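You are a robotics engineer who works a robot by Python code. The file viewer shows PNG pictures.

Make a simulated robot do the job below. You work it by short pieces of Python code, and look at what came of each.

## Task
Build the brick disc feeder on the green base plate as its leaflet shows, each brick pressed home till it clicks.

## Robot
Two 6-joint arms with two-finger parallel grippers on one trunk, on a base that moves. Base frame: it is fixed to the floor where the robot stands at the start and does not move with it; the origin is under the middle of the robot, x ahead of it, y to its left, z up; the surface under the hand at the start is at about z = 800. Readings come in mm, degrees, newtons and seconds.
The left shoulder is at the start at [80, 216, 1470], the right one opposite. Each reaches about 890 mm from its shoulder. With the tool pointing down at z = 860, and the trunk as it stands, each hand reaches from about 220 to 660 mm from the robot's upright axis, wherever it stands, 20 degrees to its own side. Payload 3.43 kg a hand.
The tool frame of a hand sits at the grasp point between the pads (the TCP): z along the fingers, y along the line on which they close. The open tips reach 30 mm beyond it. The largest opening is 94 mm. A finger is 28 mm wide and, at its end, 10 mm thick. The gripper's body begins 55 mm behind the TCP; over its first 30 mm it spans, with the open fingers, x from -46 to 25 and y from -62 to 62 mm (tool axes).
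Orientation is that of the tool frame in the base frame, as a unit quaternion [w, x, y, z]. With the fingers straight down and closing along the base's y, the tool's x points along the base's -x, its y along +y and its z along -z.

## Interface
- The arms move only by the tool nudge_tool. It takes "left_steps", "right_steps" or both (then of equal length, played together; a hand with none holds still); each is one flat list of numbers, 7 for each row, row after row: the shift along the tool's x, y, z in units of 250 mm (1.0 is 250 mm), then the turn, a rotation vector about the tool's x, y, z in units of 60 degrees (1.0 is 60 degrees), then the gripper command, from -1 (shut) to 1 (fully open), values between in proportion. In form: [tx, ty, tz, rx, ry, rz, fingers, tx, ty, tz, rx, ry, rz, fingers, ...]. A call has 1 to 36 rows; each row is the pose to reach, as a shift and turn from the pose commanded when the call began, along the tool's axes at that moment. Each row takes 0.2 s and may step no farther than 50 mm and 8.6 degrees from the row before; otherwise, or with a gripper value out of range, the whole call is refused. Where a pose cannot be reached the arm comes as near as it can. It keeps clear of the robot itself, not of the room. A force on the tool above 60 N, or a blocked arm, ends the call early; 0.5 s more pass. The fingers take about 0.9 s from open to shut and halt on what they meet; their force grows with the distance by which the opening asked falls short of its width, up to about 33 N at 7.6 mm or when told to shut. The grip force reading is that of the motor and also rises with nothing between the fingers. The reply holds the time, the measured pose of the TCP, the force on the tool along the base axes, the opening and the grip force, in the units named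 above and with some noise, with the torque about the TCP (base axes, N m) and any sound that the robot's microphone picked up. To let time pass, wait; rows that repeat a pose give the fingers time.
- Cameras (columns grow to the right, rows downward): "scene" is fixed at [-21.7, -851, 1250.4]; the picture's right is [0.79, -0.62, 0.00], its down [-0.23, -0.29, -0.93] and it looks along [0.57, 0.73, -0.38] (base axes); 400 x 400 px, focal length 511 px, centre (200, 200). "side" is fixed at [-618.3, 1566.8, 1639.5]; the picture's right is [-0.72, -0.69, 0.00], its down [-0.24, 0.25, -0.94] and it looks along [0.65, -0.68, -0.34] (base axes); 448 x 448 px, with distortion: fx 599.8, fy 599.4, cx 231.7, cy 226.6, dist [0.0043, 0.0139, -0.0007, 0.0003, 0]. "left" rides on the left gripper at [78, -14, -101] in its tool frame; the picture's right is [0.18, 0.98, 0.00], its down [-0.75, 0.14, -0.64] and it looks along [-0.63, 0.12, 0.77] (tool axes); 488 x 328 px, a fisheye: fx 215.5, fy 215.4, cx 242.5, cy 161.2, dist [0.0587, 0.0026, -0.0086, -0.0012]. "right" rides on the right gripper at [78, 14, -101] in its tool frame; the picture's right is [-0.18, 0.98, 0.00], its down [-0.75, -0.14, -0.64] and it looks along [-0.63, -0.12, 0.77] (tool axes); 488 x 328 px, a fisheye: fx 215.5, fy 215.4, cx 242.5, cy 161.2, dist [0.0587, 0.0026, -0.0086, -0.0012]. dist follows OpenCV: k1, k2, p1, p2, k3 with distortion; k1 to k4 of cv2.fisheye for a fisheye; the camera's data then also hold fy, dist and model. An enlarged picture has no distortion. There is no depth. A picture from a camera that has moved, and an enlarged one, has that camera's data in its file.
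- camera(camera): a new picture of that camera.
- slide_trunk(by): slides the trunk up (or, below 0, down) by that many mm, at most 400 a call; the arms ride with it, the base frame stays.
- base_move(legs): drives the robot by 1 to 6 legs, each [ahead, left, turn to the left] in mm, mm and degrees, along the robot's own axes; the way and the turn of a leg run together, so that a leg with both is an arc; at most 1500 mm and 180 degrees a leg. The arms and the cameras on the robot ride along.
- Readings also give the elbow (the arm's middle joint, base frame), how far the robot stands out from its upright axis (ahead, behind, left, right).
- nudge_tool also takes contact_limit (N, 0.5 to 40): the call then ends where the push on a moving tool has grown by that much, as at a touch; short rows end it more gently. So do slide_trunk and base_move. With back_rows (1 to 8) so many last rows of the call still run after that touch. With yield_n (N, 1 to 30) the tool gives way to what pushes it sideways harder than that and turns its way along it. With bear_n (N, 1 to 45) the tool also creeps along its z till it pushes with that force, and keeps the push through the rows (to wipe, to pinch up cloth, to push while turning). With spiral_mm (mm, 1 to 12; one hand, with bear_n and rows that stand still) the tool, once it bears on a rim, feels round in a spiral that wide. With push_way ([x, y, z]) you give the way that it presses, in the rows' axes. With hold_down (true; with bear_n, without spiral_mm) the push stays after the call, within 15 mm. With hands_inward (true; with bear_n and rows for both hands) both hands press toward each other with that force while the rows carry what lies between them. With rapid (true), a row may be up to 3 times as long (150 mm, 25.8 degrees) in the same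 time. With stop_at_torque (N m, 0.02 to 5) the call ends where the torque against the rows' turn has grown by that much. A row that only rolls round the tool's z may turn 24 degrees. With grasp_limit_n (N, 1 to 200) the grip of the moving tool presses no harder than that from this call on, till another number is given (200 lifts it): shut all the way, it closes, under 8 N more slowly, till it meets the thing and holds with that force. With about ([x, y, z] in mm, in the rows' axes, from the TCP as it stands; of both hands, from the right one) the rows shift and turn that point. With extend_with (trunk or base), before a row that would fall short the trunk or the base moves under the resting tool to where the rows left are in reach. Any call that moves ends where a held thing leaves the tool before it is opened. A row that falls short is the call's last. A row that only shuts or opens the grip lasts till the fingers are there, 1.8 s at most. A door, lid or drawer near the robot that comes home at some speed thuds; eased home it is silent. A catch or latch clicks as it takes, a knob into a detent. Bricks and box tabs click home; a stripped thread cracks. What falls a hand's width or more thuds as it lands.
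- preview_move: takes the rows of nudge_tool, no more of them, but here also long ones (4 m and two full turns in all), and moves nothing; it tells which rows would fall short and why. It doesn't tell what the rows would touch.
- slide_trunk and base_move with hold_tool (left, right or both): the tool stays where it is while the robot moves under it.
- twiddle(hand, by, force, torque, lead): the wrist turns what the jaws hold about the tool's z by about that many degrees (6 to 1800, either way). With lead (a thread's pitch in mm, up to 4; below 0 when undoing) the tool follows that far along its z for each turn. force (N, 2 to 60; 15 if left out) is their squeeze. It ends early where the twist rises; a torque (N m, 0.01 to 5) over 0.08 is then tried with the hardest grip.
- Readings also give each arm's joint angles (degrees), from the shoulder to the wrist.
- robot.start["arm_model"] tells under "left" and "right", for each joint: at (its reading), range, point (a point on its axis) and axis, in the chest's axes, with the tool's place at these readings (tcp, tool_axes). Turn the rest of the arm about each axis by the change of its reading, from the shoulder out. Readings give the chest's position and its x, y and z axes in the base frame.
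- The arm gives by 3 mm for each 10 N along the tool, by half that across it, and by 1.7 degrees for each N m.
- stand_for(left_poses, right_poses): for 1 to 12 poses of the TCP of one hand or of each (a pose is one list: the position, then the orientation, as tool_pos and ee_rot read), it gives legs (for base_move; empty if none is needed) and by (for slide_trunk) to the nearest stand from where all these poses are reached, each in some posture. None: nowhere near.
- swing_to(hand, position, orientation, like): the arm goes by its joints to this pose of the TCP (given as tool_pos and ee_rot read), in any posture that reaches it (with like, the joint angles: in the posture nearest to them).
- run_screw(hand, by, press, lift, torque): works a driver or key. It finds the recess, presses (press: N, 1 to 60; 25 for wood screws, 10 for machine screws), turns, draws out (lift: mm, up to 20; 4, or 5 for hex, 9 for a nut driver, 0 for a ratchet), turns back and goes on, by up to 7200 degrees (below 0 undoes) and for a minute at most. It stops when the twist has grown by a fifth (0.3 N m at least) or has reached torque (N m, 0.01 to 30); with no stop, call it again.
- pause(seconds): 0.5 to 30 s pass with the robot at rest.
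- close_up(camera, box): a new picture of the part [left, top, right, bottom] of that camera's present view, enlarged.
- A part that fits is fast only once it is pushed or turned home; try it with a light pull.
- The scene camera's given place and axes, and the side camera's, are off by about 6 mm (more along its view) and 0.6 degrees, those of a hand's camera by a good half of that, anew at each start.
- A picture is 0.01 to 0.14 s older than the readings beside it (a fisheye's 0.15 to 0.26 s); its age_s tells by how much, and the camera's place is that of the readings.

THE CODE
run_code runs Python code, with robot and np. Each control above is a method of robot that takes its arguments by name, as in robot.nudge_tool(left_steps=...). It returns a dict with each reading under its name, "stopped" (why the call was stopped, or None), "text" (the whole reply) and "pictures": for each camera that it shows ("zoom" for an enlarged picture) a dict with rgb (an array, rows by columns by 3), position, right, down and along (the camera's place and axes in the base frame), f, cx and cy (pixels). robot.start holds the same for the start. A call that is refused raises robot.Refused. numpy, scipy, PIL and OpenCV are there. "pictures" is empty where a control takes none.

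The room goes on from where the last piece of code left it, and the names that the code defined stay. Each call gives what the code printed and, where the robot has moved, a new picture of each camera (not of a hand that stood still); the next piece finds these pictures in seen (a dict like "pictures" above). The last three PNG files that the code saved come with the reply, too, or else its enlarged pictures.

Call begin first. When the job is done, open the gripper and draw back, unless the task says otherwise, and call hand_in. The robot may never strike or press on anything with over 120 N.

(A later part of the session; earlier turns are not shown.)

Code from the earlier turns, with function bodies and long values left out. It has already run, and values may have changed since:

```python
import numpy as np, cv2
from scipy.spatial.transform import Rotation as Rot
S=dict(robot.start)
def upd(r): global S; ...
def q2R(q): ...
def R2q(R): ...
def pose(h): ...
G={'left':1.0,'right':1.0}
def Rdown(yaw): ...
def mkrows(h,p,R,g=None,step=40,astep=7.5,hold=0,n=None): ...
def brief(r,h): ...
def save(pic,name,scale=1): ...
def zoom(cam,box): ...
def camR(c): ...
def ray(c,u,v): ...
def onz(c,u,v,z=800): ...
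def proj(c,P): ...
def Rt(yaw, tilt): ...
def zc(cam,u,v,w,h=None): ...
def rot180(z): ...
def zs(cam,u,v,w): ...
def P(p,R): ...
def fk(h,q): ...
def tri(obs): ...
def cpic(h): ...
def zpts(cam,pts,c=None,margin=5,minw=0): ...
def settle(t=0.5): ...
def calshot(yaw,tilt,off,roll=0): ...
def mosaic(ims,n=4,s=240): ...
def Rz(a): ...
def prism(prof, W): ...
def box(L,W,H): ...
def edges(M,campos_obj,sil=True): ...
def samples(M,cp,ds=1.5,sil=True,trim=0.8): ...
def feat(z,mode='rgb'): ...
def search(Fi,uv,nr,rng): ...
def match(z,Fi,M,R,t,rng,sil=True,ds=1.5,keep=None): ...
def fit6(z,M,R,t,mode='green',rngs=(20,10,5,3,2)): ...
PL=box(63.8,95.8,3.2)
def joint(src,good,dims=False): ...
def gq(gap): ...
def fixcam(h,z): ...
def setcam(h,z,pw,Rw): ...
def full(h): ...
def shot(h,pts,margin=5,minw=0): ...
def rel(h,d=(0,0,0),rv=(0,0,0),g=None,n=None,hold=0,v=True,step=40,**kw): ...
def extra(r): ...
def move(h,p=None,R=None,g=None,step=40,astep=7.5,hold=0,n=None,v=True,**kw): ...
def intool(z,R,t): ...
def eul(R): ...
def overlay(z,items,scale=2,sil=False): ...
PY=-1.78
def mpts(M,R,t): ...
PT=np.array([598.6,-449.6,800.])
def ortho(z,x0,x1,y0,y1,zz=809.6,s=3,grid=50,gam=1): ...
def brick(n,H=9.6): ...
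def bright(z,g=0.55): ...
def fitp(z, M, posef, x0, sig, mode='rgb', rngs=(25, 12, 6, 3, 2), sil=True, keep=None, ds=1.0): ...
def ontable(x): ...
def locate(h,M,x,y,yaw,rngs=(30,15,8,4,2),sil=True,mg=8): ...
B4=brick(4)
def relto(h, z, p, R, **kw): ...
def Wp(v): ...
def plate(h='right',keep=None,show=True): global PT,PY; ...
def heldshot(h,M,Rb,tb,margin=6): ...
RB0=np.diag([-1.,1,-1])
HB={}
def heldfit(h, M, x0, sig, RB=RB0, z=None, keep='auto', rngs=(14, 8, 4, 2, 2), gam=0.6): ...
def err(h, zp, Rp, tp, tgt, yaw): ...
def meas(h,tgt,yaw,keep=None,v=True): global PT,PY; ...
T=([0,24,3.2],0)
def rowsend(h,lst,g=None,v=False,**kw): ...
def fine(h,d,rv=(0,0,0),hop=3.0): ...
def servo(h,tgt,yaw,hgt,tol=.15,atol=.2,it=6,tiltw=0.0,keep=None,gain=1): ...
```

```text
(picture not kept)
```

```python
zp,Rp,tp,e,rv=servo('right',[0,24,3.2],0,3.3,tol=.28,atol=.3,it=8,gain=.6)
r=rel('right',(0,0,6),n=4,contact_limit=4);settle(.7)
zp,Rp,tp,e,rv=meas('right',*T)
save(bright(heldshot('right',B4,RB0,HB['right']['t']),.6),'a.png',2)
```

```text
e [-0.46 -0.01  3.3 ] rv [0.01 0.49 0.46] plate [ 598.6  -449.5    -1.87  799.43] med 0.14 inl 0.78 [600.2, -426.1, 838.8] 154.9
 e [ 0.05 -0.1   3.33] rv [ 0.01  0.49 -0.05] plate [ 598.56 -449.62   -1.88  800.51] med 0.12 inl 0.78 [600.4, -425.1, 839.2] 156.8
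right t 158.0 pos [599.6, -426.2, 839.3] F [-1.2, -0.3, -0.4] T [-0.01, 0.0, 0.05] gap 14.6 gf 33.2 stop stopped in row 4 (right hand): the force on the tool changed by as much as was asked; the commanded pose now lies on the row's line, as far along as the tool got
   >> stopped in row 4 (right hand): the force on the tool changed by as much as was asked; the commanded pose now lies on the row's line, as far along as the tool got
 e [ 0.14 -0.01  2.07] rv [ 0.    0.52 -0.05] plate [ 597.69 -450.03   -1.84  801.3 ] med 0.14 inl 0.77 [599.6, -426.2, 839.3] 158.7
at 159 s; pictures: scene, side, a.png
```

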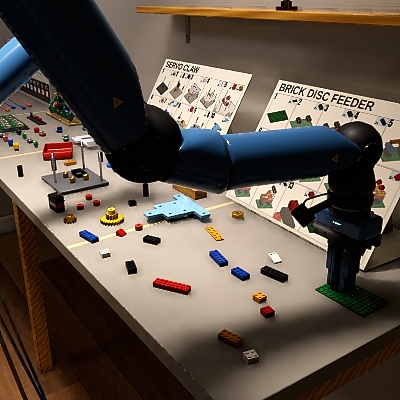

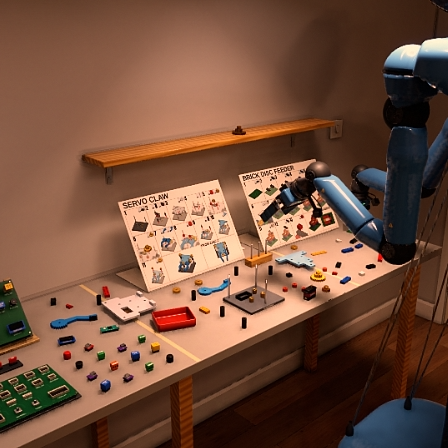

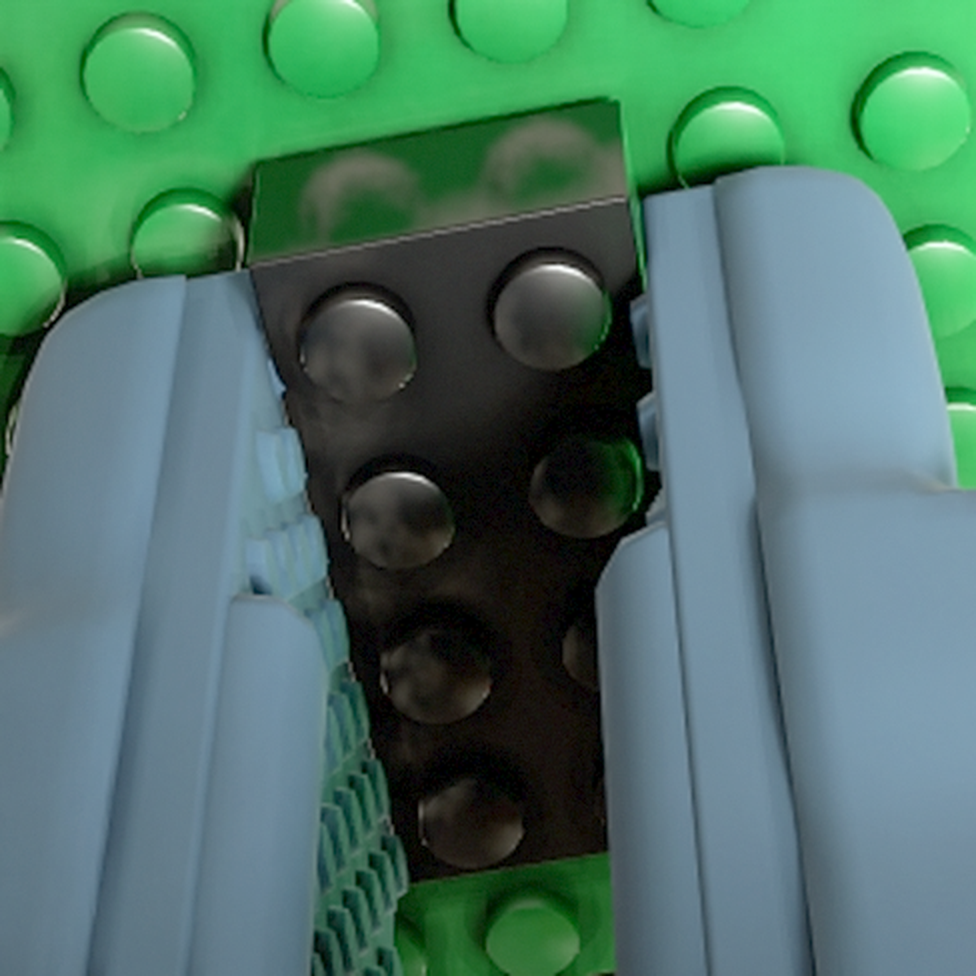

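```python
def press(h,N,nrows=8,**kw):
    r=rel(h,hold=nrows-1,n=1,bear_n=N,**kw);return r
r=press('right',12);print(r['text']);settle();meas('right',*T)
save(np.zeros((8,8,3)),'a.png')
```

```text
right t 160.5 pos [599.7, -426.2, 839.2] F [-2.2, 0.2, 11.3] T [0.06, 0.26, 0.0] gap 14.6 gf 33.0 stop None
time_s: 160.5
left_tool_pos: [539.0, 149.7, 1041.2]
left_ee_rot: [0.382, -0.002, 0.924, 0.0]
left_force: [-0.2, -0.1, 0.5]
left_mean force: [-0.05, -0.1, -0.1]
left_wrist_torque: [-0.04, 0.04, -0.01]
left_finger_gap: 94.1
left_grasp_force: 0.0
left_joint angles: [-1.6, -8.5, 0.0, 133.3, -1.2, -80.0, 1.5]
left_elbow: [114.0, 157.3, 1035.7]
right_tool_pos: [599.7, -426.2, 839.2]
right_ee_rot: [0.0, 0.017, 1.0, 0.001]
right_force: [-2.2, 0.2, 11.3]
right_mean force: [-2.34, 0.04, 10.42]
right_wrist_torque: [0.06, 0.26, 0.0]
right_finger_gap: 14.6
right_grasp_force: 33.0
right_joint angles: [17.8, 23.5, 0.0, 66.1, 0.0, -89.6, -15.8]
right_elbow: [300.2, -328.6, 1081.8]
right joints allow a turn about the tool's z of: [180.0, -150.0]
trunk travel left (down, up): [-731.0, 109.0]
robot x, y, heading: [49.8, -60.2, -0.2]
stands out: [599.0, 379.0, 354.0, 415.0]
chest position: [47.5, -58.5, 1399.3]
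chest axes: [[1.0, 0.0002, 0.0013], [-0.0002, 1.0, -0.0008], [-0.0013, 0.0008, 1.0]]
 e [0.15 0.01 2.09] rv [0.06 0.71 0.  ] plate [ 598.24 -449.1    -1.81  800.41] med 0.12 inl 0.81 [599.7, -426.2, 839.2] 161.1
at 161 s; pictures: scene, side, a.png
```

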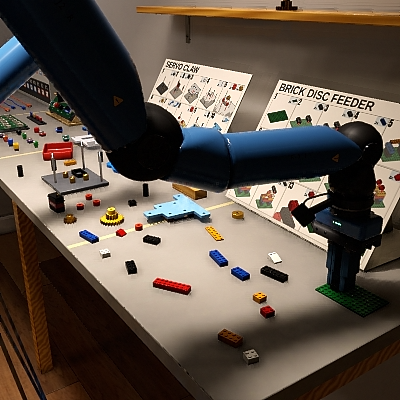

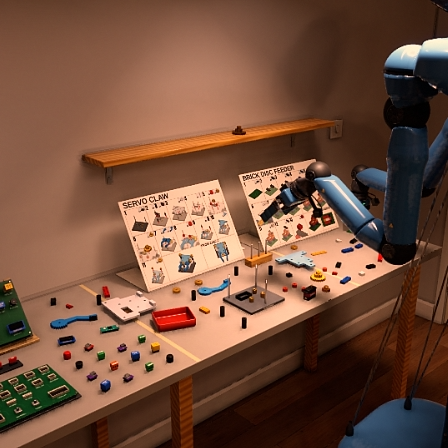

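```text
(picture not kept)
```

```python
def cop(r,h='right',zc=33):
    F=np.array(r.get(h+'_mean force',r[h+'_force']));Fi=np.array(r[h+'_force']);Tq=np.array(r[h+'_wrist_torque'])*1000
    if Fi[2]<3: return None
    return np.array([(-zc*Fi[0]-Tq[1])/Fi[2],(Tq[0]-zc*Fi[1])/Fi[2]]).round(1)
settle();brief(S,'right')
rel('right',(0,0,-3),hold=1);settle()
zp,Rp,tp,e,rv=servo('right',[-0.35,24,3.2],0,3.3,tol=.2,atol=.3,it=8,gain=.7)
r=press('right',12,12);print(cop(r));settle();meas('right',*T)
save(np.zeros((8,8,3)),'a.png')
```

```text
right t 161.6 pos [599.7, -426.2, 839.2] F [-2.5, -0.2, 11.3] T [0.08, 0.25, 0.04] gap 14.6 gf 33.0 stop None
right t 162.0 pos [599.8, -426.3, 839.2] F [-1.8, 0.0, 5.7] T [0.04, 0.15, -0.02] gap 14.6 gf 33.0 stop None
 e [ 0.52 -0.01  2.12] rv [ 0.05  0.59 -0.  ] plate [ 598.38 -449.14   -1.81  800.39] med 0.13 inl 0.81 [599.8, -426.3, 839.2] 162.5
 e [0.55 0.22 2.  ] rv [-0.03  0.56 -0.07] plate [ 598.54 -449.25   -1.76  800.15] med 0.12 inl 0.78 [601.0, -425.8, 838.2] 164.1
 e [ 0.27 -0.67  2.  ] rv [-0.03  0.5  -0.11] plate [ 598.71 -450.08   -1.71  800.43] med 0.16 inl 0.78 [600.9, -426.3, 838.5] 165.8
 e [-0.5   0.02  1.96] rv [-0.01  0.51 -0.07] plate [ 597.93 -448.96   -1.79  799.63] med 0.12 inl 0.82 [598.7, -424.9, 837.7] 167.4
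 e [-0.46  0.05  2.22] rv [-0.01  0.48 -0.08] plate [ 597.96 -449.02   -1.78  799.57] med 0.15 inl 0.74 [598.7, -424.9, 837.9] 169.0
 e [0.09 0.2  2.91] rv [-0.02  0.47 -0.09] plate [ 598.49 -448.94   -1.74  800.27] med 0.13 inl 0.75 [600.0, -423.9, 839.0] 170.7
 e [0.2  0.28 4.26] rv [0.06 0.53 0.44] plate [ 597.94 -449.27   -1.87  799.5 ] med 0.11 inl 0.77 [599.3, -426.1, 839.5] 172.3
 e [0.33 0.44 2.84] rv [ 0.03  0.54 -0.08] plate [ 598.31 -448.96   -1.77  800.13] med 0.13 inl 0.76 [600.1, -424.2, 838.4] 174.1
right t 176.7 pos [600.4, -426.2, 837.9] F [-3.0, 0.5, 12.2] T [-0.06, 0.24, -0.02] gap 14.6 gf 33.4 stop None
[-11.6  -6.3]
 e [-0.02  0.47  2.03] rv [-0.14  0.68 -0.06] plate [ 598.22 -449.87   -1.83  799.87] med 0.14 inl 0.77 [600.4, -426.2, 837.9] 177.2
at 177 s; pictures: scene, side, a.png
```

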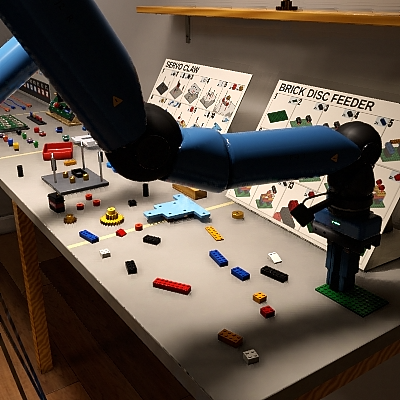

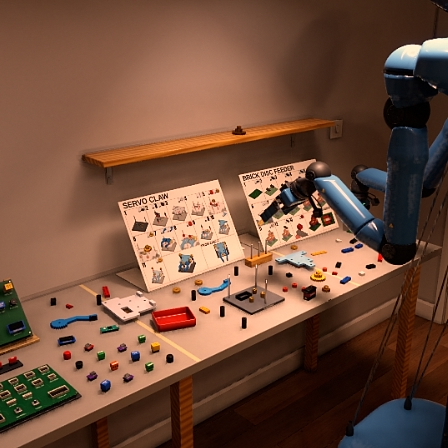

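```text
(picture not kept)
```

```python
r=press('right',25,10);print(cop(r));settle();meas('right',*T)
save(bright(heldshot('right',B4,RB0,HB['right']['t']),.6),'a.png',2)
```

```text
right t 179.4 pos [600.3, -426.1, 837.8] F [-2.8, 0.4, 25.1] T [-0.03, 0.32, -0.01] gap 14.6 gf 32.3 stop None
[-9.1 -1.7]
 e [0.02 0.48 1.85] rv [-0.28  0.44 -0.06] plate [ 598.86 -450.32   -1.85  800.37] med 0.15 inl 0.75 [600.3, -426.1, 837.8] 179.9
at 180 s; pictures: scene, side, a.png
```

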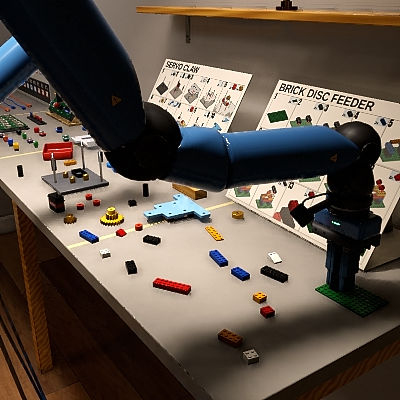

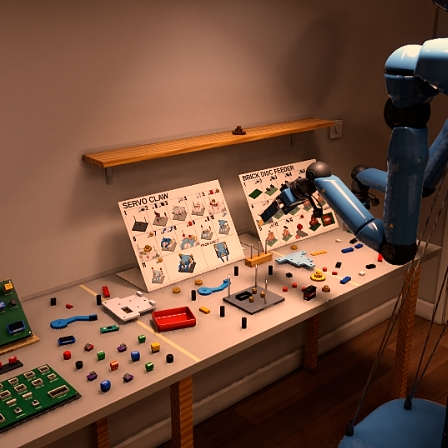

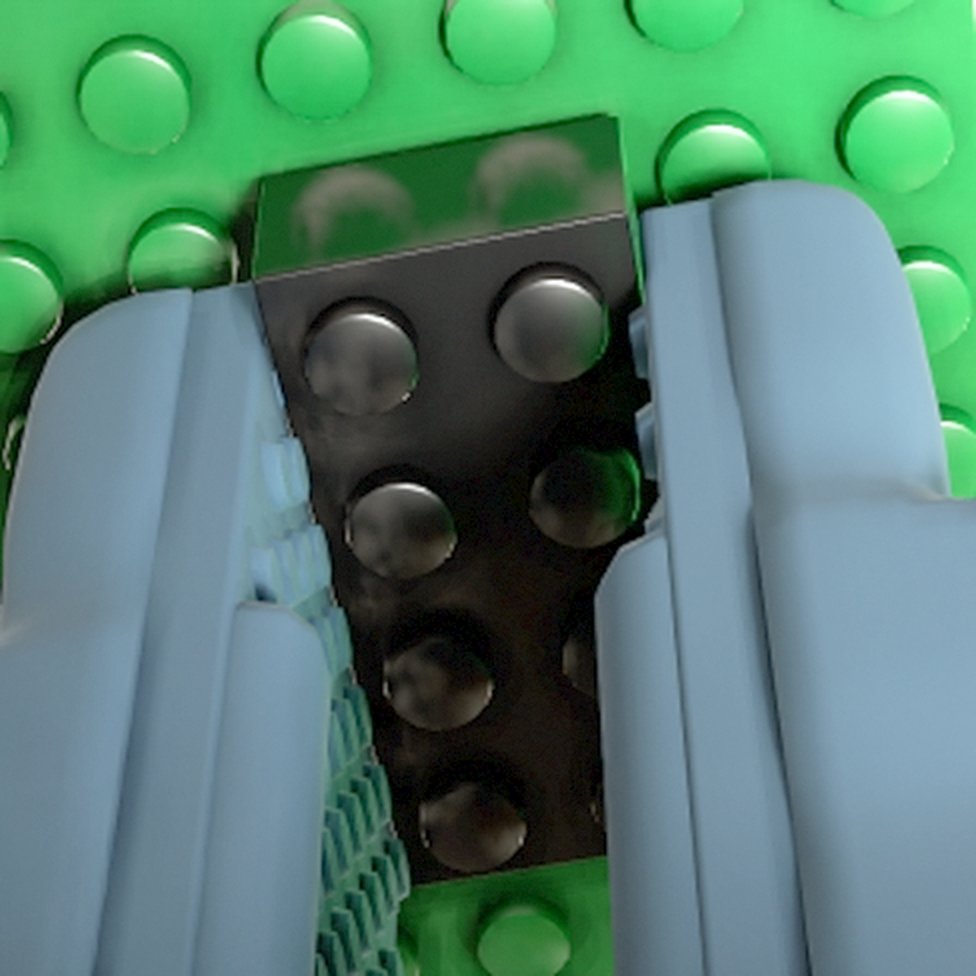

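```python
r=press('right',4,8);settle();meas('right',*T)
r=press('right',25,4,spiral_mm=2);print(r['text']);settle();meas('right',*T)
save(bright(heldshot('right',B4,RB0,HB['right']['t']),.6),'a.png',2)
```

```text
right t 181.7 pos [600.3, -426.5, 837.8] F [0.3, -1.2, 3.6] T [-0.01, 0.05, 0.01] gap 14.6 gf 33.1 stop None
 e [-0.01  0.51  1.92] rv [-0.11  0.45 -0.05] plate [ 598.24 -450.66   -1.74  800.31] med 0.12 inl 0.77 [600.3, -426.5, 837.8] 182.2
right t 198.9 pos [600.5, -421.7, 838.4] F [-2.5, -1.7, 8.1] T [-0.11, -0.03, -0.01] gap 14.6 gf 33.0 stop None
   >> the right tool went since the first touch: [-0.6, 2.5, 0.0]
time_s: 198.9
left_tool_pos: [539.7, 149.7, 1042.0]
left_ee_rot: [0.382, -0.002, 0.924, 0.0]
left_force: [0.9, 0.2, -0.3]
left_mean force: [0.0, 0.0, -0.03]
left_wrist_torque: [0.03, -0.01, 0.02]
left_finger_gap: 94.1
left_grasp_force: 0.2
left_joint angles: [-1.6, -8.5, 0.0, 133.3, -1.2, -80.0, 1.5]
left_elbow: [114.0, 157.3, 1035.7]
right_tool_pos: [600.5, -421.7, 838.4]
right_ee_rot: [0.002, 0.027, 1.0, -0.002]
right_force: [-2.5, -1.7, 8.1]
right_mean force: [-0.08, -0.13, 8.02]
right_wrist_torque: [-0.11, -0.03, -0.01]
right_finger_gap: 14.6
right_grasp_force: 33.0
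right_joint angles: [17.4, 22.9, 0.0, 66.9, -0.1, -89.8, -14.3]
right_elbow: [297.2, -325.3, 1080.6]
right joints allow a turn about the tool's z of: [180.0, -150.0]
the right tool went since the first touch: [-0.6, 2.5, 0.0]
trunk travel left (down, up): [-731.0, 109.0]
robot x, y, heading: [49.9, -57.9, 0.1]
stands out: [597.0, 379.0, 354.0, 412.0]
chest position: [49.5, -59.1, 1399.6]
chest axes: [[1.0, 0.0001, 0.0009], [-0.0001, 1.0, -0.0003], [-0.0009, 0.0003, 1.0]]
 e [0.39 1.52 1.94] rv [-0.14  0.55  0.02] plate [ 597.61 -447.94   -3.14  800.18] med 0.12 inl 0.81 [600.5, -421.7, 838.4] 199.4
at 199 s; pictures: scene, side, a.png
```

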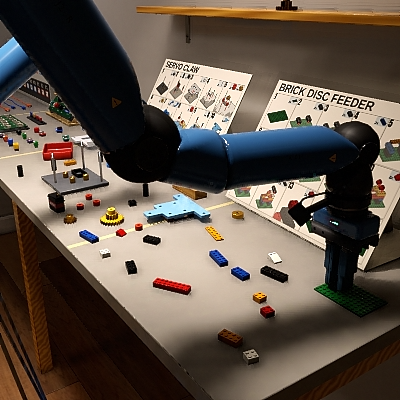

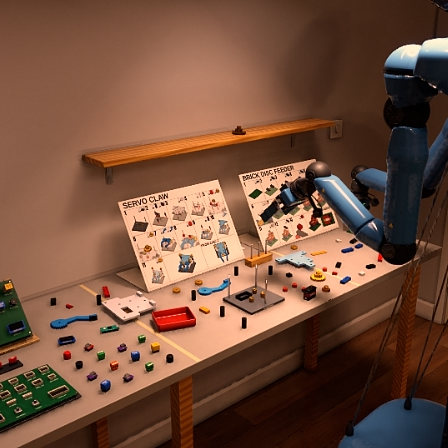

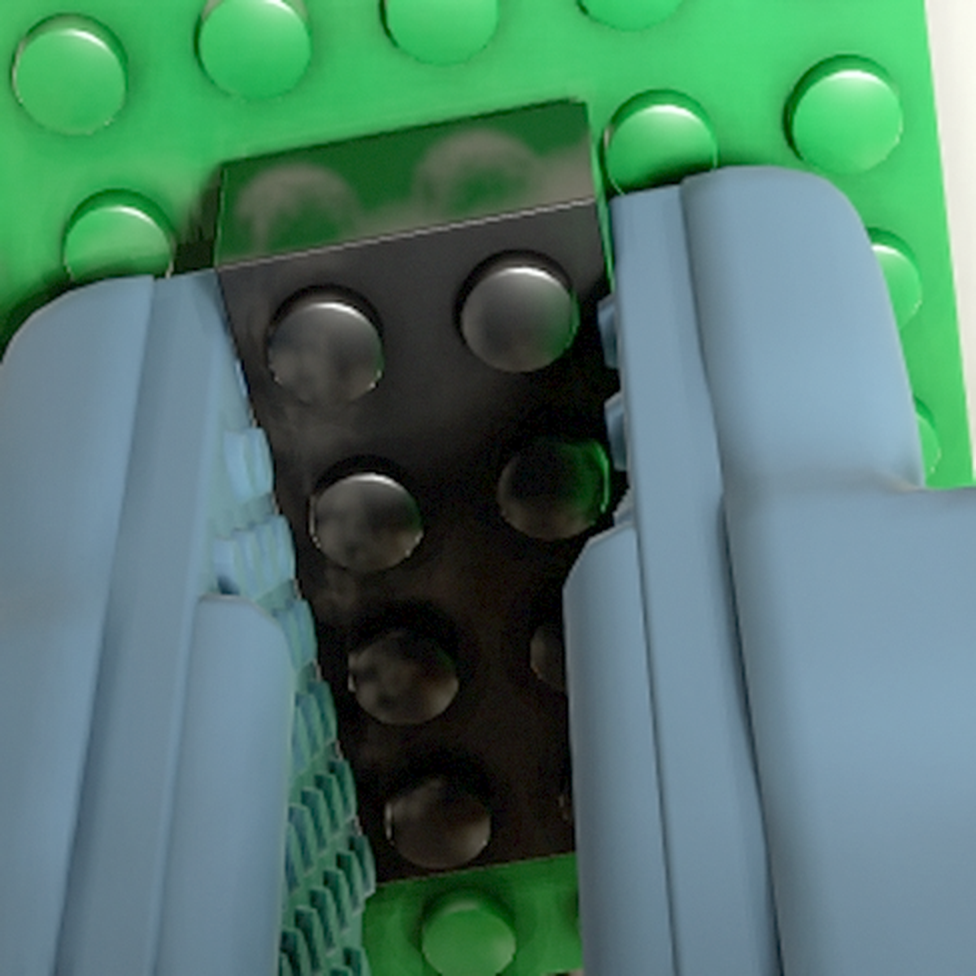

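```python
rel('right',(0,0,-8),hold=1);settle()
def land(h,tgt,yaw,tol=.2,atol=.3,it=10,keep=None,cl=2.5,gain=.75,zc=2.0):
    # hop, correct and touch down until the touch is aligned
    for i in range(it):
        zp,Rp,tp,e,rv=meas(h,tgt,yaw,keep)
        if i>0 and abs(e[:2]).max()<tol and abs(rv[2])<atol: return True,e,rv
        if i==it-1: return False,e,rv
        if i>0 and e[2]<zc-.7: print('sunk');return True,e,rv
        Rtool=Rp.T@zp['tR'];tl=np.degrees(np.cross([0,0,-1],Rtool[:,2]))
        k=1 if (i==0 or abs(e[:2]).max()>1) else gain
        cr=-np.array([*tl[:2],rv[2]*k])
        if abs(cr[:2]).max()<.3: cr[:2]=0
        crt=Rtool.T@cr;b=HB[h]['t']
        d=Rtool.T@np.array([-e[0]*k,-e[1]*k,zc+2.5-e[2]])-(Rot.from_rotvec(np.radians(crt)).apply(b)-b)
        rowsend(h,[([0,0,min(d[2],0)-1.5],[0,0,0]),(d+[0,0,-1.5],crt),(d,crt),(d,crt)]);settle(.5)
        r=upd(robot.nudge_tool(**{h+'_steps':[x for k_ in (1.5,3,4.5,6,7.5) for x in (0,0,k_/250,0,0,0,G[h])]},contact_limit=cl))
        if not r['stopped']: print('   no touch',extra(r))
        elif 'click' in r['text']: print('   ',extra(r))
        settle(.6)
ok,e,rv=land('right',*T)
save(np.zeros((8,8,3)),'a.png')
```

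```text
right t 200.2 pos [599.7, -422.8, 841.3] F [-0.2, 0.3, -0.1] T [0.0, 0.03, 0.0] gap 14.6 gf 33.3 stop None
 e [0.35 1.79 5.26] rv [-0.17  0.55  0.93] plate [ 596.79 -448.41   -3.01  800.44] med 0.11 inl 0.79 [599.9, -423.1, 841.2] 200.7
 e [0.3  0.07 1.91] rv [-0.17  0.58  0.06] plate [ 596.84 -447.35   -2.91  799.8 ] med 0.15 inl 0.76 [599.6, -423.3, 837.9] 203.9
 e [0.55 0.37 1.91] rv [-0.15  0.55  0.01] plate [ 595.97 -448.54   -2.86  799.56] med 0.16 inl 0.76 [598.2, -424.8, 837.4] 207.3
 e [-0.2   0.88  1.93] rv [-0.18  0.55  0.05] plate [ 596.87 -448.5    -2.9   799.89] med 0.15 inl 0.74 [599.1, -423.6, 838.1] 210.6
 e [-0.29  0.09  1.59] rv [-0.18  0.55  0.04] plate [ 597.99 -448.59   -2.87  800.49] med 0.13 inl 0.79 [600.2, -424.9, 837.7] 213.9
 e [-0.27  0.1   1.53] rv [-0.2   0.56  0.03] plate [ 597.6  -448.6    -2.86  800.03] med 0.14 inl 0.77 [599.0, -424.9, 836.7] 217.2
 e [-0.27  0.1   1.5 ] rv [-0.17  0.56  0.04] plate [ 597.72 -448.34   -2.87  800.33] med 0.12 inl 0.78 [599.3, -423.9, 837.3] 220.7
 e [-0.24  0.09  1.49] rv [-0.18  0.56  0.03] plate [ 597.69 -448.78   -2.86  800.88] med 0.12 inl 0.77 [599.3, -425.2, 838.4] 224.2
 e [-0.24  0.08  1.46] rv [-0.21  0.54  0.03] plate [ 597.93 -449.49   -2.8   800.21] med 0.14 inl 0.76 [599.2, -425.5, 838.1] 227.5
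 e [-0.25  0.08  1.47] rv [-0.21  0.54  0.04] plate [ 598.53 -448.75   -2.81  799.7 ] med 0.12 inl 0.80 [600.0, -424.3, 837.1] 231.1
at 231 s; pictures: scene, side, a.png
```

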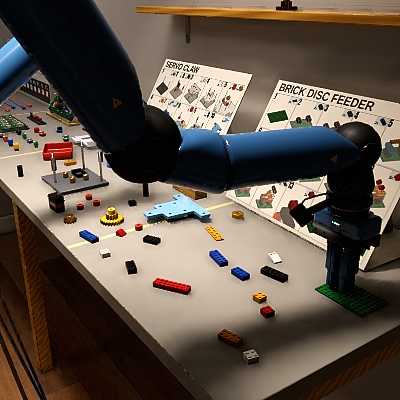

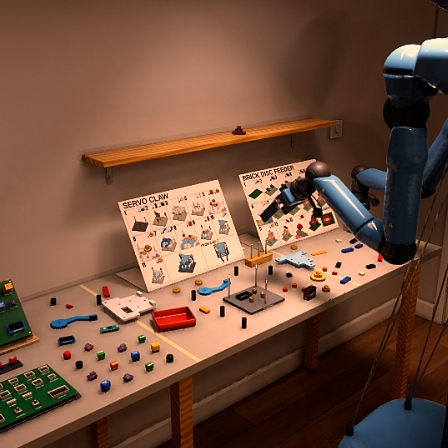

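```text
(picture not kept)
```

```python
r=press('right',20,10);print(cop(r));settle();meas('right',*T)
save(bright(heldshot('right',B4,RB0,HB['right']['t']),.6),'a.png',2)
```

```text
right t 233.3 pos [600.2, -424.4, 836.9] F [-3.1, 1.7, 20.1] T [0.07, 0.12, 0.0] gap 14.6 gf 32.5 stop None
[-0.9  0.7]
 e [-0.25  0.1   1.32] rv [-0.23  0.39  0.03] plate [ 598.6  -448.86   -3.05  800.2 ] med 0.13 inl 0.75 [600.2, -424.4, 836.9] 233.8
at 234 s; pictures: scene, side, a.png
```

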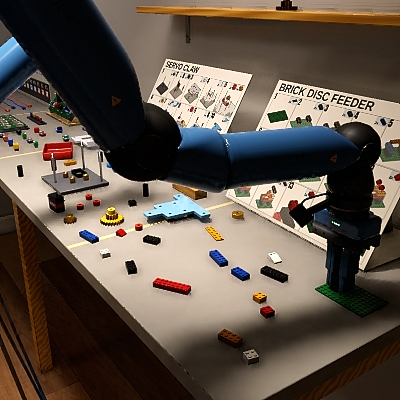

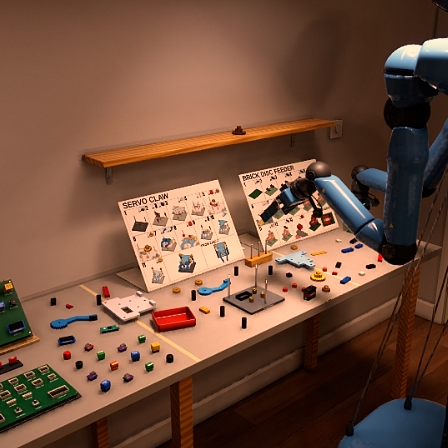

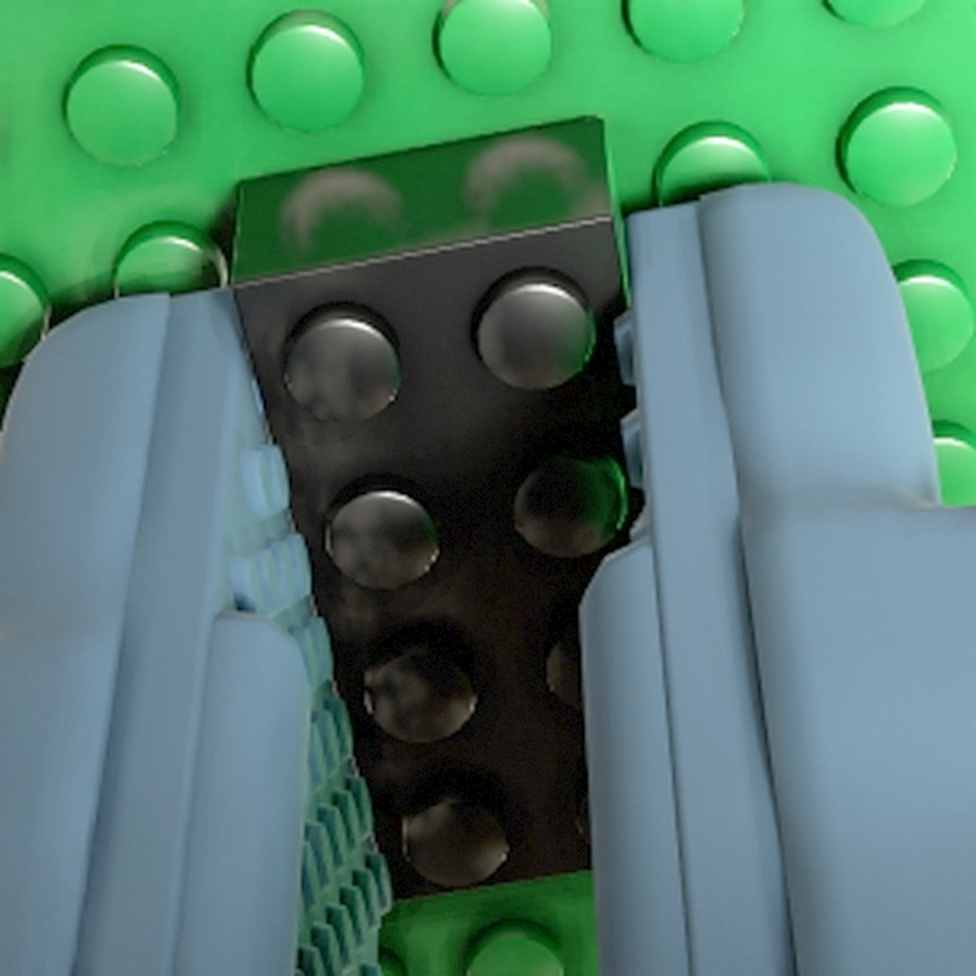

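```python
for N in (28,35,42):
    r=press('right',N,8);print(cop(r));settle();zp,Rp,tp,e,rv=meas('right',*T)
    if 'click' in r['text']: break
save(bright(heldshot('right',B4,RB0,HB['right']['t']),.6),'a.png',2)
```

```text
right t 235.7 pos [598.2, -425.2, 837.6] F [-3.7, 0.9, 27.0] T [0.05, 0.19, 0.02] gap 14.6 gf 33.4 stop None
   >> heard: click
[-2.5  0.8]
 e [-0.26  0.03  0.15] rv [-0.26  0.24  0.07] plate [ 597.21 -448.81   -3.05  800.52] med 0.13 inl 0.78 [598.2, -425.2, 837.6] 236.2
at 236 s; pictures: scene, side, a.png
```

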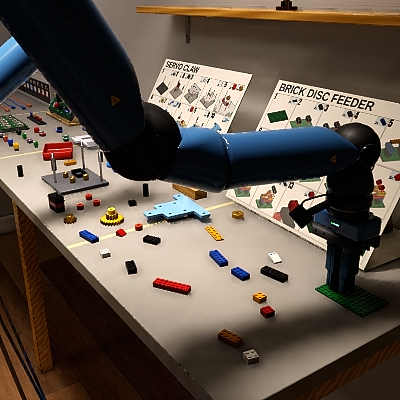

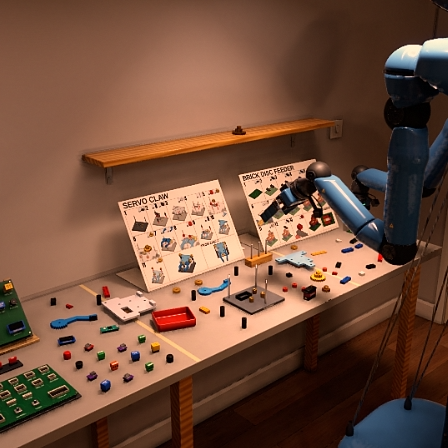

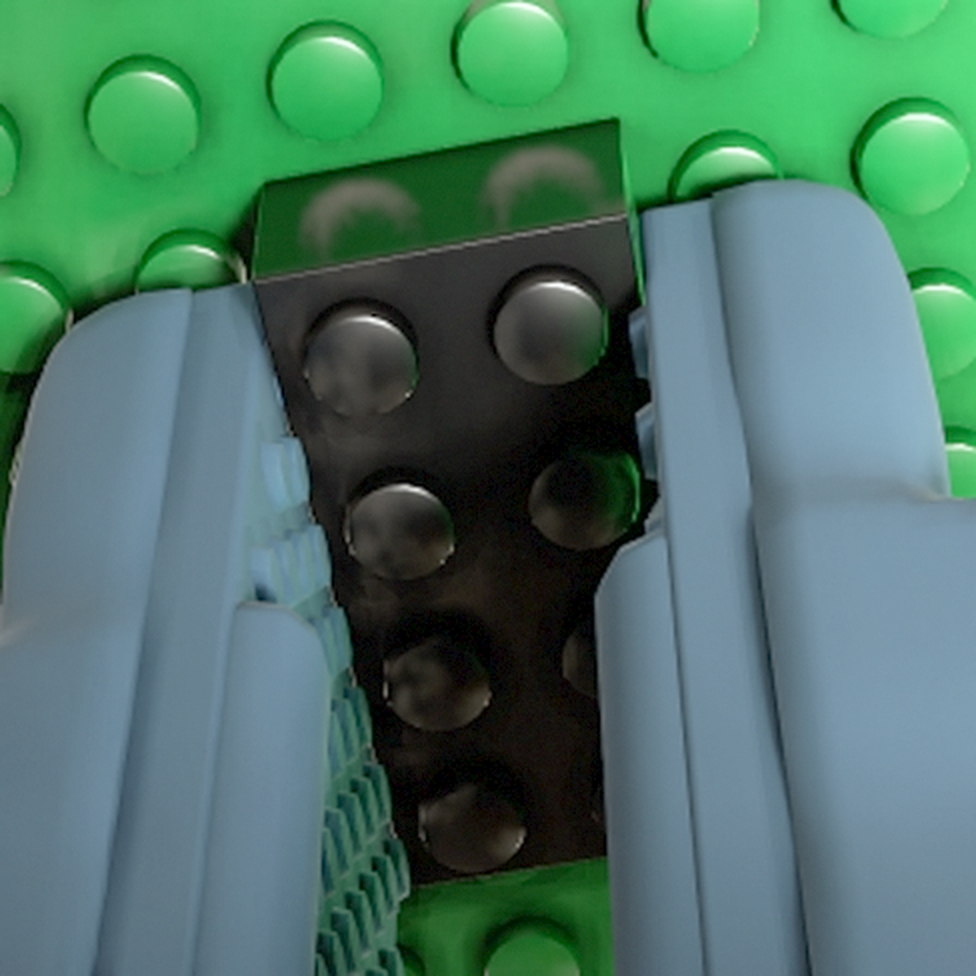

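```python
def release(h,gap=24,up=30):
    r=rel(h,hold=7,n=1,bear_n=1.5,v=False);F=r[h+'_force']
    r=rel(h,g=gq(gap),n=1,hold=2,v=False)
    r=rel(h,(0,0,-up),n=max(2,int(up/12)),v=False);print('released',F,r[h+'_force'],r[h+'_finger_gap'])
BUILT=[]
def check(h='right',name='a.png',keep=None,gam=.6):
    global PT,PY
    settle(.6);zp,Rp,tp,xp,inf=plate(h,keep=keep);PT=np.array([xp[0],xp[1],800.]);PY=xp[2]
    pts=np.vstack([mpts(M,Rp@Rz(y),tp+Rp@np.array(t)) for M,t,y in BUILT])
    z=shot(h,pts,margin=8,minw=70);z=dict(z,position=zp['position'],right=zp['right'],down=zp['down'],along=zp['along'])
    save(overlay(bright(z,gam),[(M,Rp@Rz(y),tp+Rp@np.array(t),(255,0,255)) for M,t,y in BUILT[-2:]]),name)
release('right')
BUILT.append((B4,[0,24,3.2],0))
rel('right',(-15,0,-10),g=gq(50),v=False)
check()
```

```text
released [-0.6, -0.6, 0.1] [-0.5, -0.4, -0.1] 23.7
plate [ 597.59 -449.62   -3.09  799.5    -0.12    0.08] med 0.11 inl 0.98 sd [0.03 0.02 0.04 0.09 0.11 0.11]
at 242 s; pictures: scene, right, side, a.png
```

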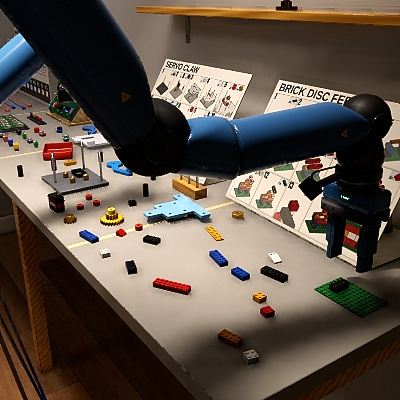

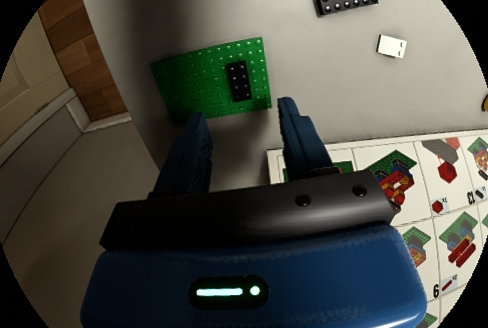

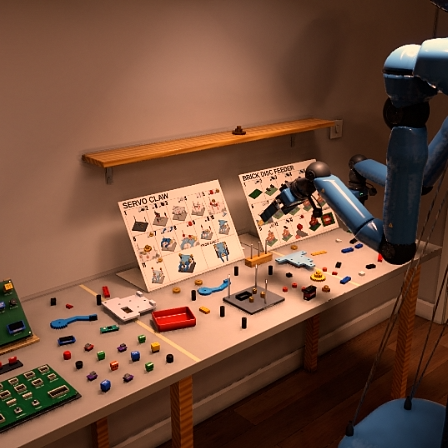

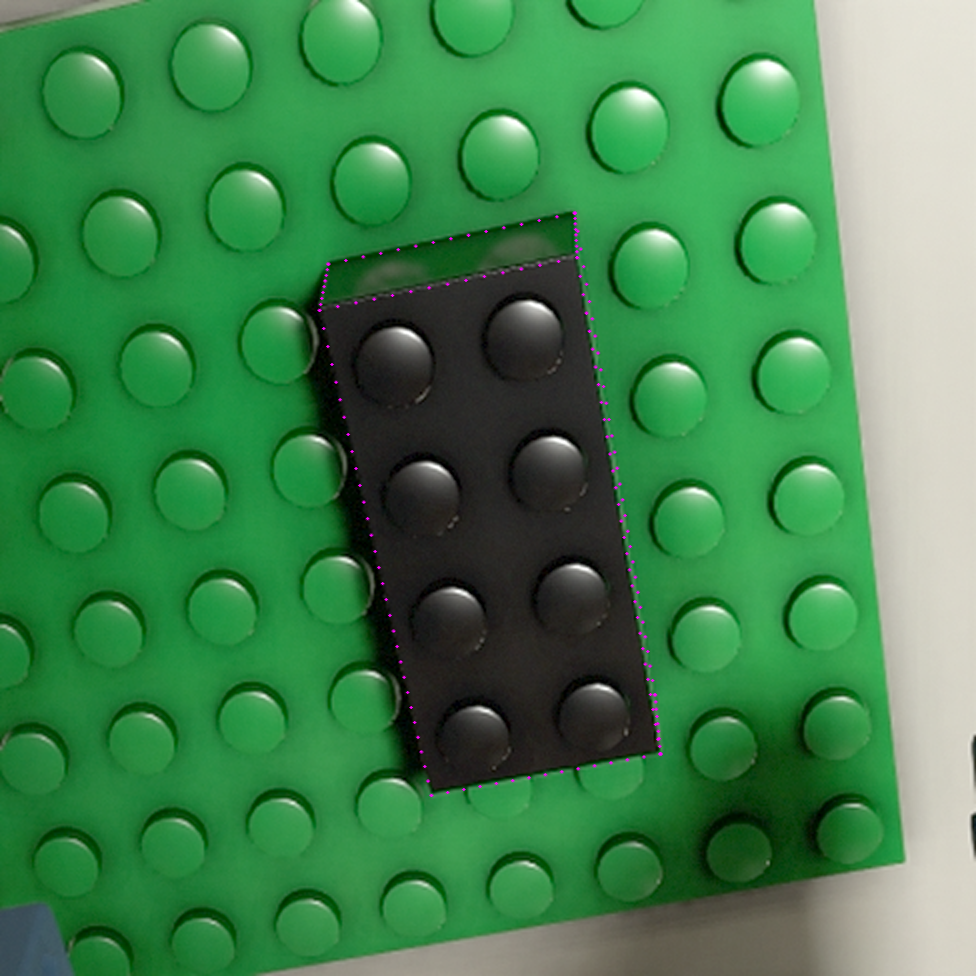

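```python
def curyaw(h):
    R=pose(h)[1];return np.degrees(np.arctan2(-R[1,0],-R[0,0]))
def goto(h,x,y,z,yaw,zt=895,g=None):
    p,R=pose(h)
    if p[2]<zt-8: move(h,[p[0],p[1],zt],None,v=False)
    y0=curyaw(h)
    if abs(yaw-y0)>170: move(h,[(p[0]+x)/2,(p[1]+y)/2,zt],Rdown((yaw+y0)/2),v=False,g=g)
    move(h,[x,y,zt],Rdown(yaw),v=False,g=g)
    if abs(z-zt)>1: move(h,[x,y,z],Rdown(yaw),v=False,hold=1)
    settle(.6)
def hover(h,M,x,y,yaw,tyaw=None,gap=40,name='a.png',**kw):
    if tyaw is None: tyaw=yaw
    goto(h,x,y,866,tyaw,g=gq(gap),**kw)
    xx,z,im=locate(h,M,x,y,yaw);save(im,name);return xx,z
def grab(h,z,xx,htip=3.5,dyaw=0,off=(0,0),gap=30,up=40):
    # off: brick centre in tool x,y
    R=Rdown(xx[2]+dyaw);p=np.array([xx[0],xx[1],849.])-R@[off[0],off[1],0]
    relto(h,z,p,R,g=gq(gap),hold=1,v=False)
    rel(h,(0,0,14),n=2,v=False)
    r=upd(robot.nudge_tool(**{h+'_steps':[x for k_ in np.arange(1.25,11,1.25) for x in (0,0,float(k_)/250,0,0,0,G[h])]},contact_limit=2.5))
    print('touch',r[h+'_tool_pos'],bool(r['stopped']))
    assert r['stopped'] and r[h+'_tool_pos'][2]<833
    settle(.5)
    if htip>=1.5: rel(h,(0,0,-htip),hold=1,v=False)
    r=rel(h,g=-1,n=1,hold=3,v=False);print('grip',r[h+'_finger_gap'],r[h+'_grasp_force'],r[h+'_force'])
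    if up: r=rel(h,(0,0,-up),n=3,v=False);print('lifted',r[h+'_finger_gap'],r[h+'_force'])
xx,z=hover('right',B4,367,-154,70)
```

```text
located [ 366.31 -154.37   69.59  799.88] med 0.69 inl 0.64
at 246 s; pictures: scene, right, side, a.png
```

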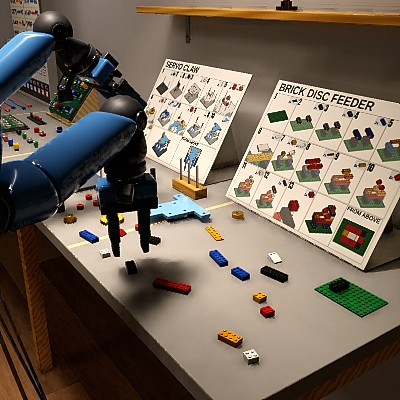

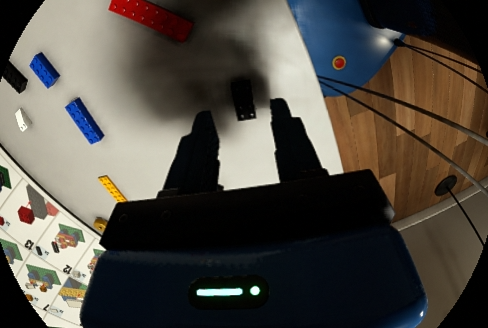

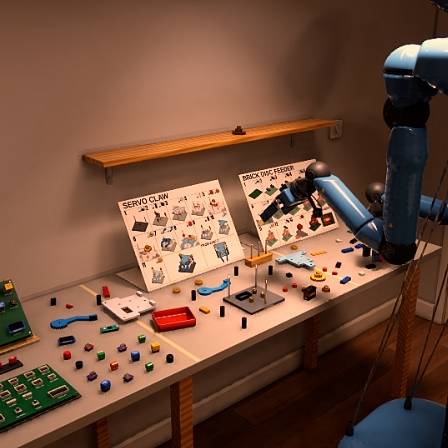

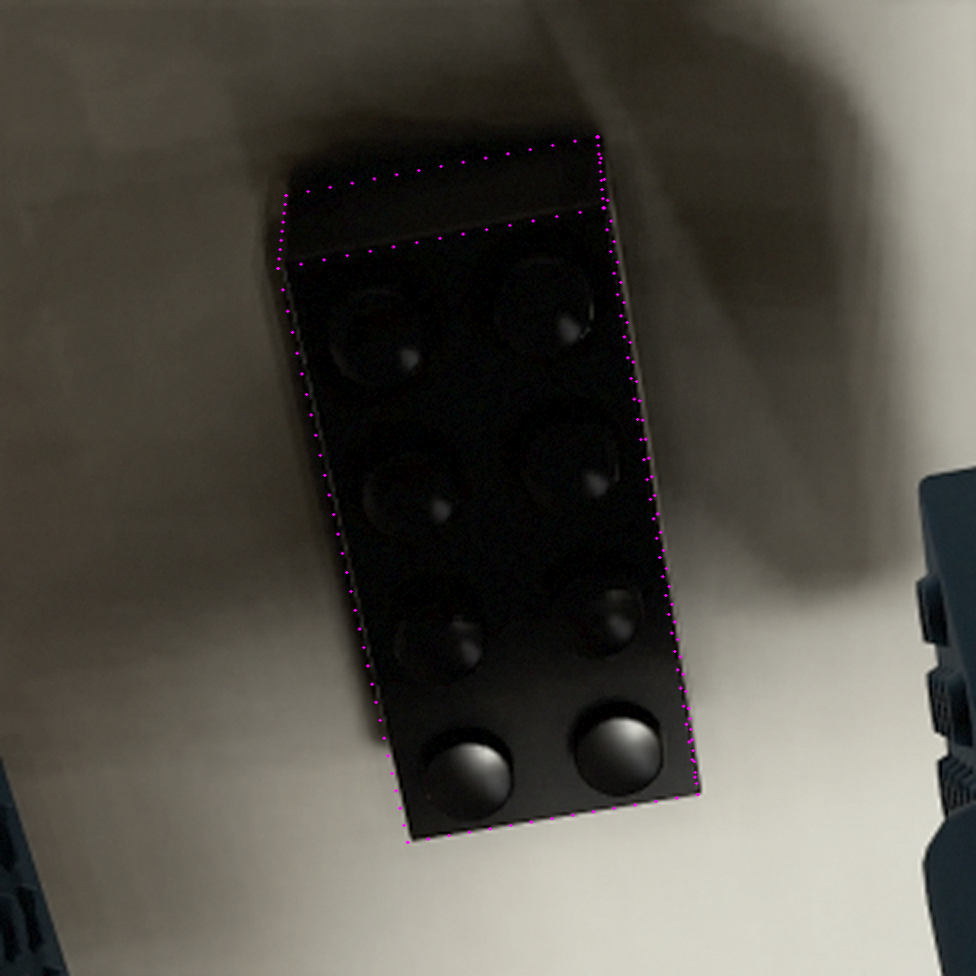

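```python
grab('right',z,xx)
def over(h,tgt,tyaw,hb=(0,0,33.3),hgt=8,zt=895):
    R=Rdown(PY+tyaw);p=Wp(tgt)+[0,0,hgt]-R@np.array(hb,float)
    goto(h,p[0],p[1],p[2],PY+tyaw,zt=max(zt,p[2]+10))
T=([0,-24,3.2],0)
over('right',T[0],0)
hx,im=heldfit('right',B4,[0,0,33.3,0,0,0],[2,.3,.7,.2,.3,.3],rngs=(24,14,8,4,2,2));save(im,'a.png')
zp,Rp,tp,e,rv=meas('right',*T)
save(overlay(bright(zp,.7),[(PL,Rp,tp,(255,0,255))]),'b.png')
```

```text
touch [366.9, -153.4, 830.1] True
grip 14.7 32.9 [-0.1, 0.0, 0.4]
lifted 14.7 [-1.0, 0.1, 0.4]
held [ 1.65 -0.02 32.83 -0.04  0.5  -0.05] med 0.20 inl 0.95 sd [0.07 0.05 0.13 0.17 0.11 0.15]
 e [-0.19 -0.66  7.65] rv [-0.27  0.76 -0.12] plate [ 596.77 -448.87   -2.91  800.21] med 0.06 inl 0.88 [597.2, -473.5, 844.1] 258.0
at 258 s; pictures: scene, right, side, a.png, b.png
```

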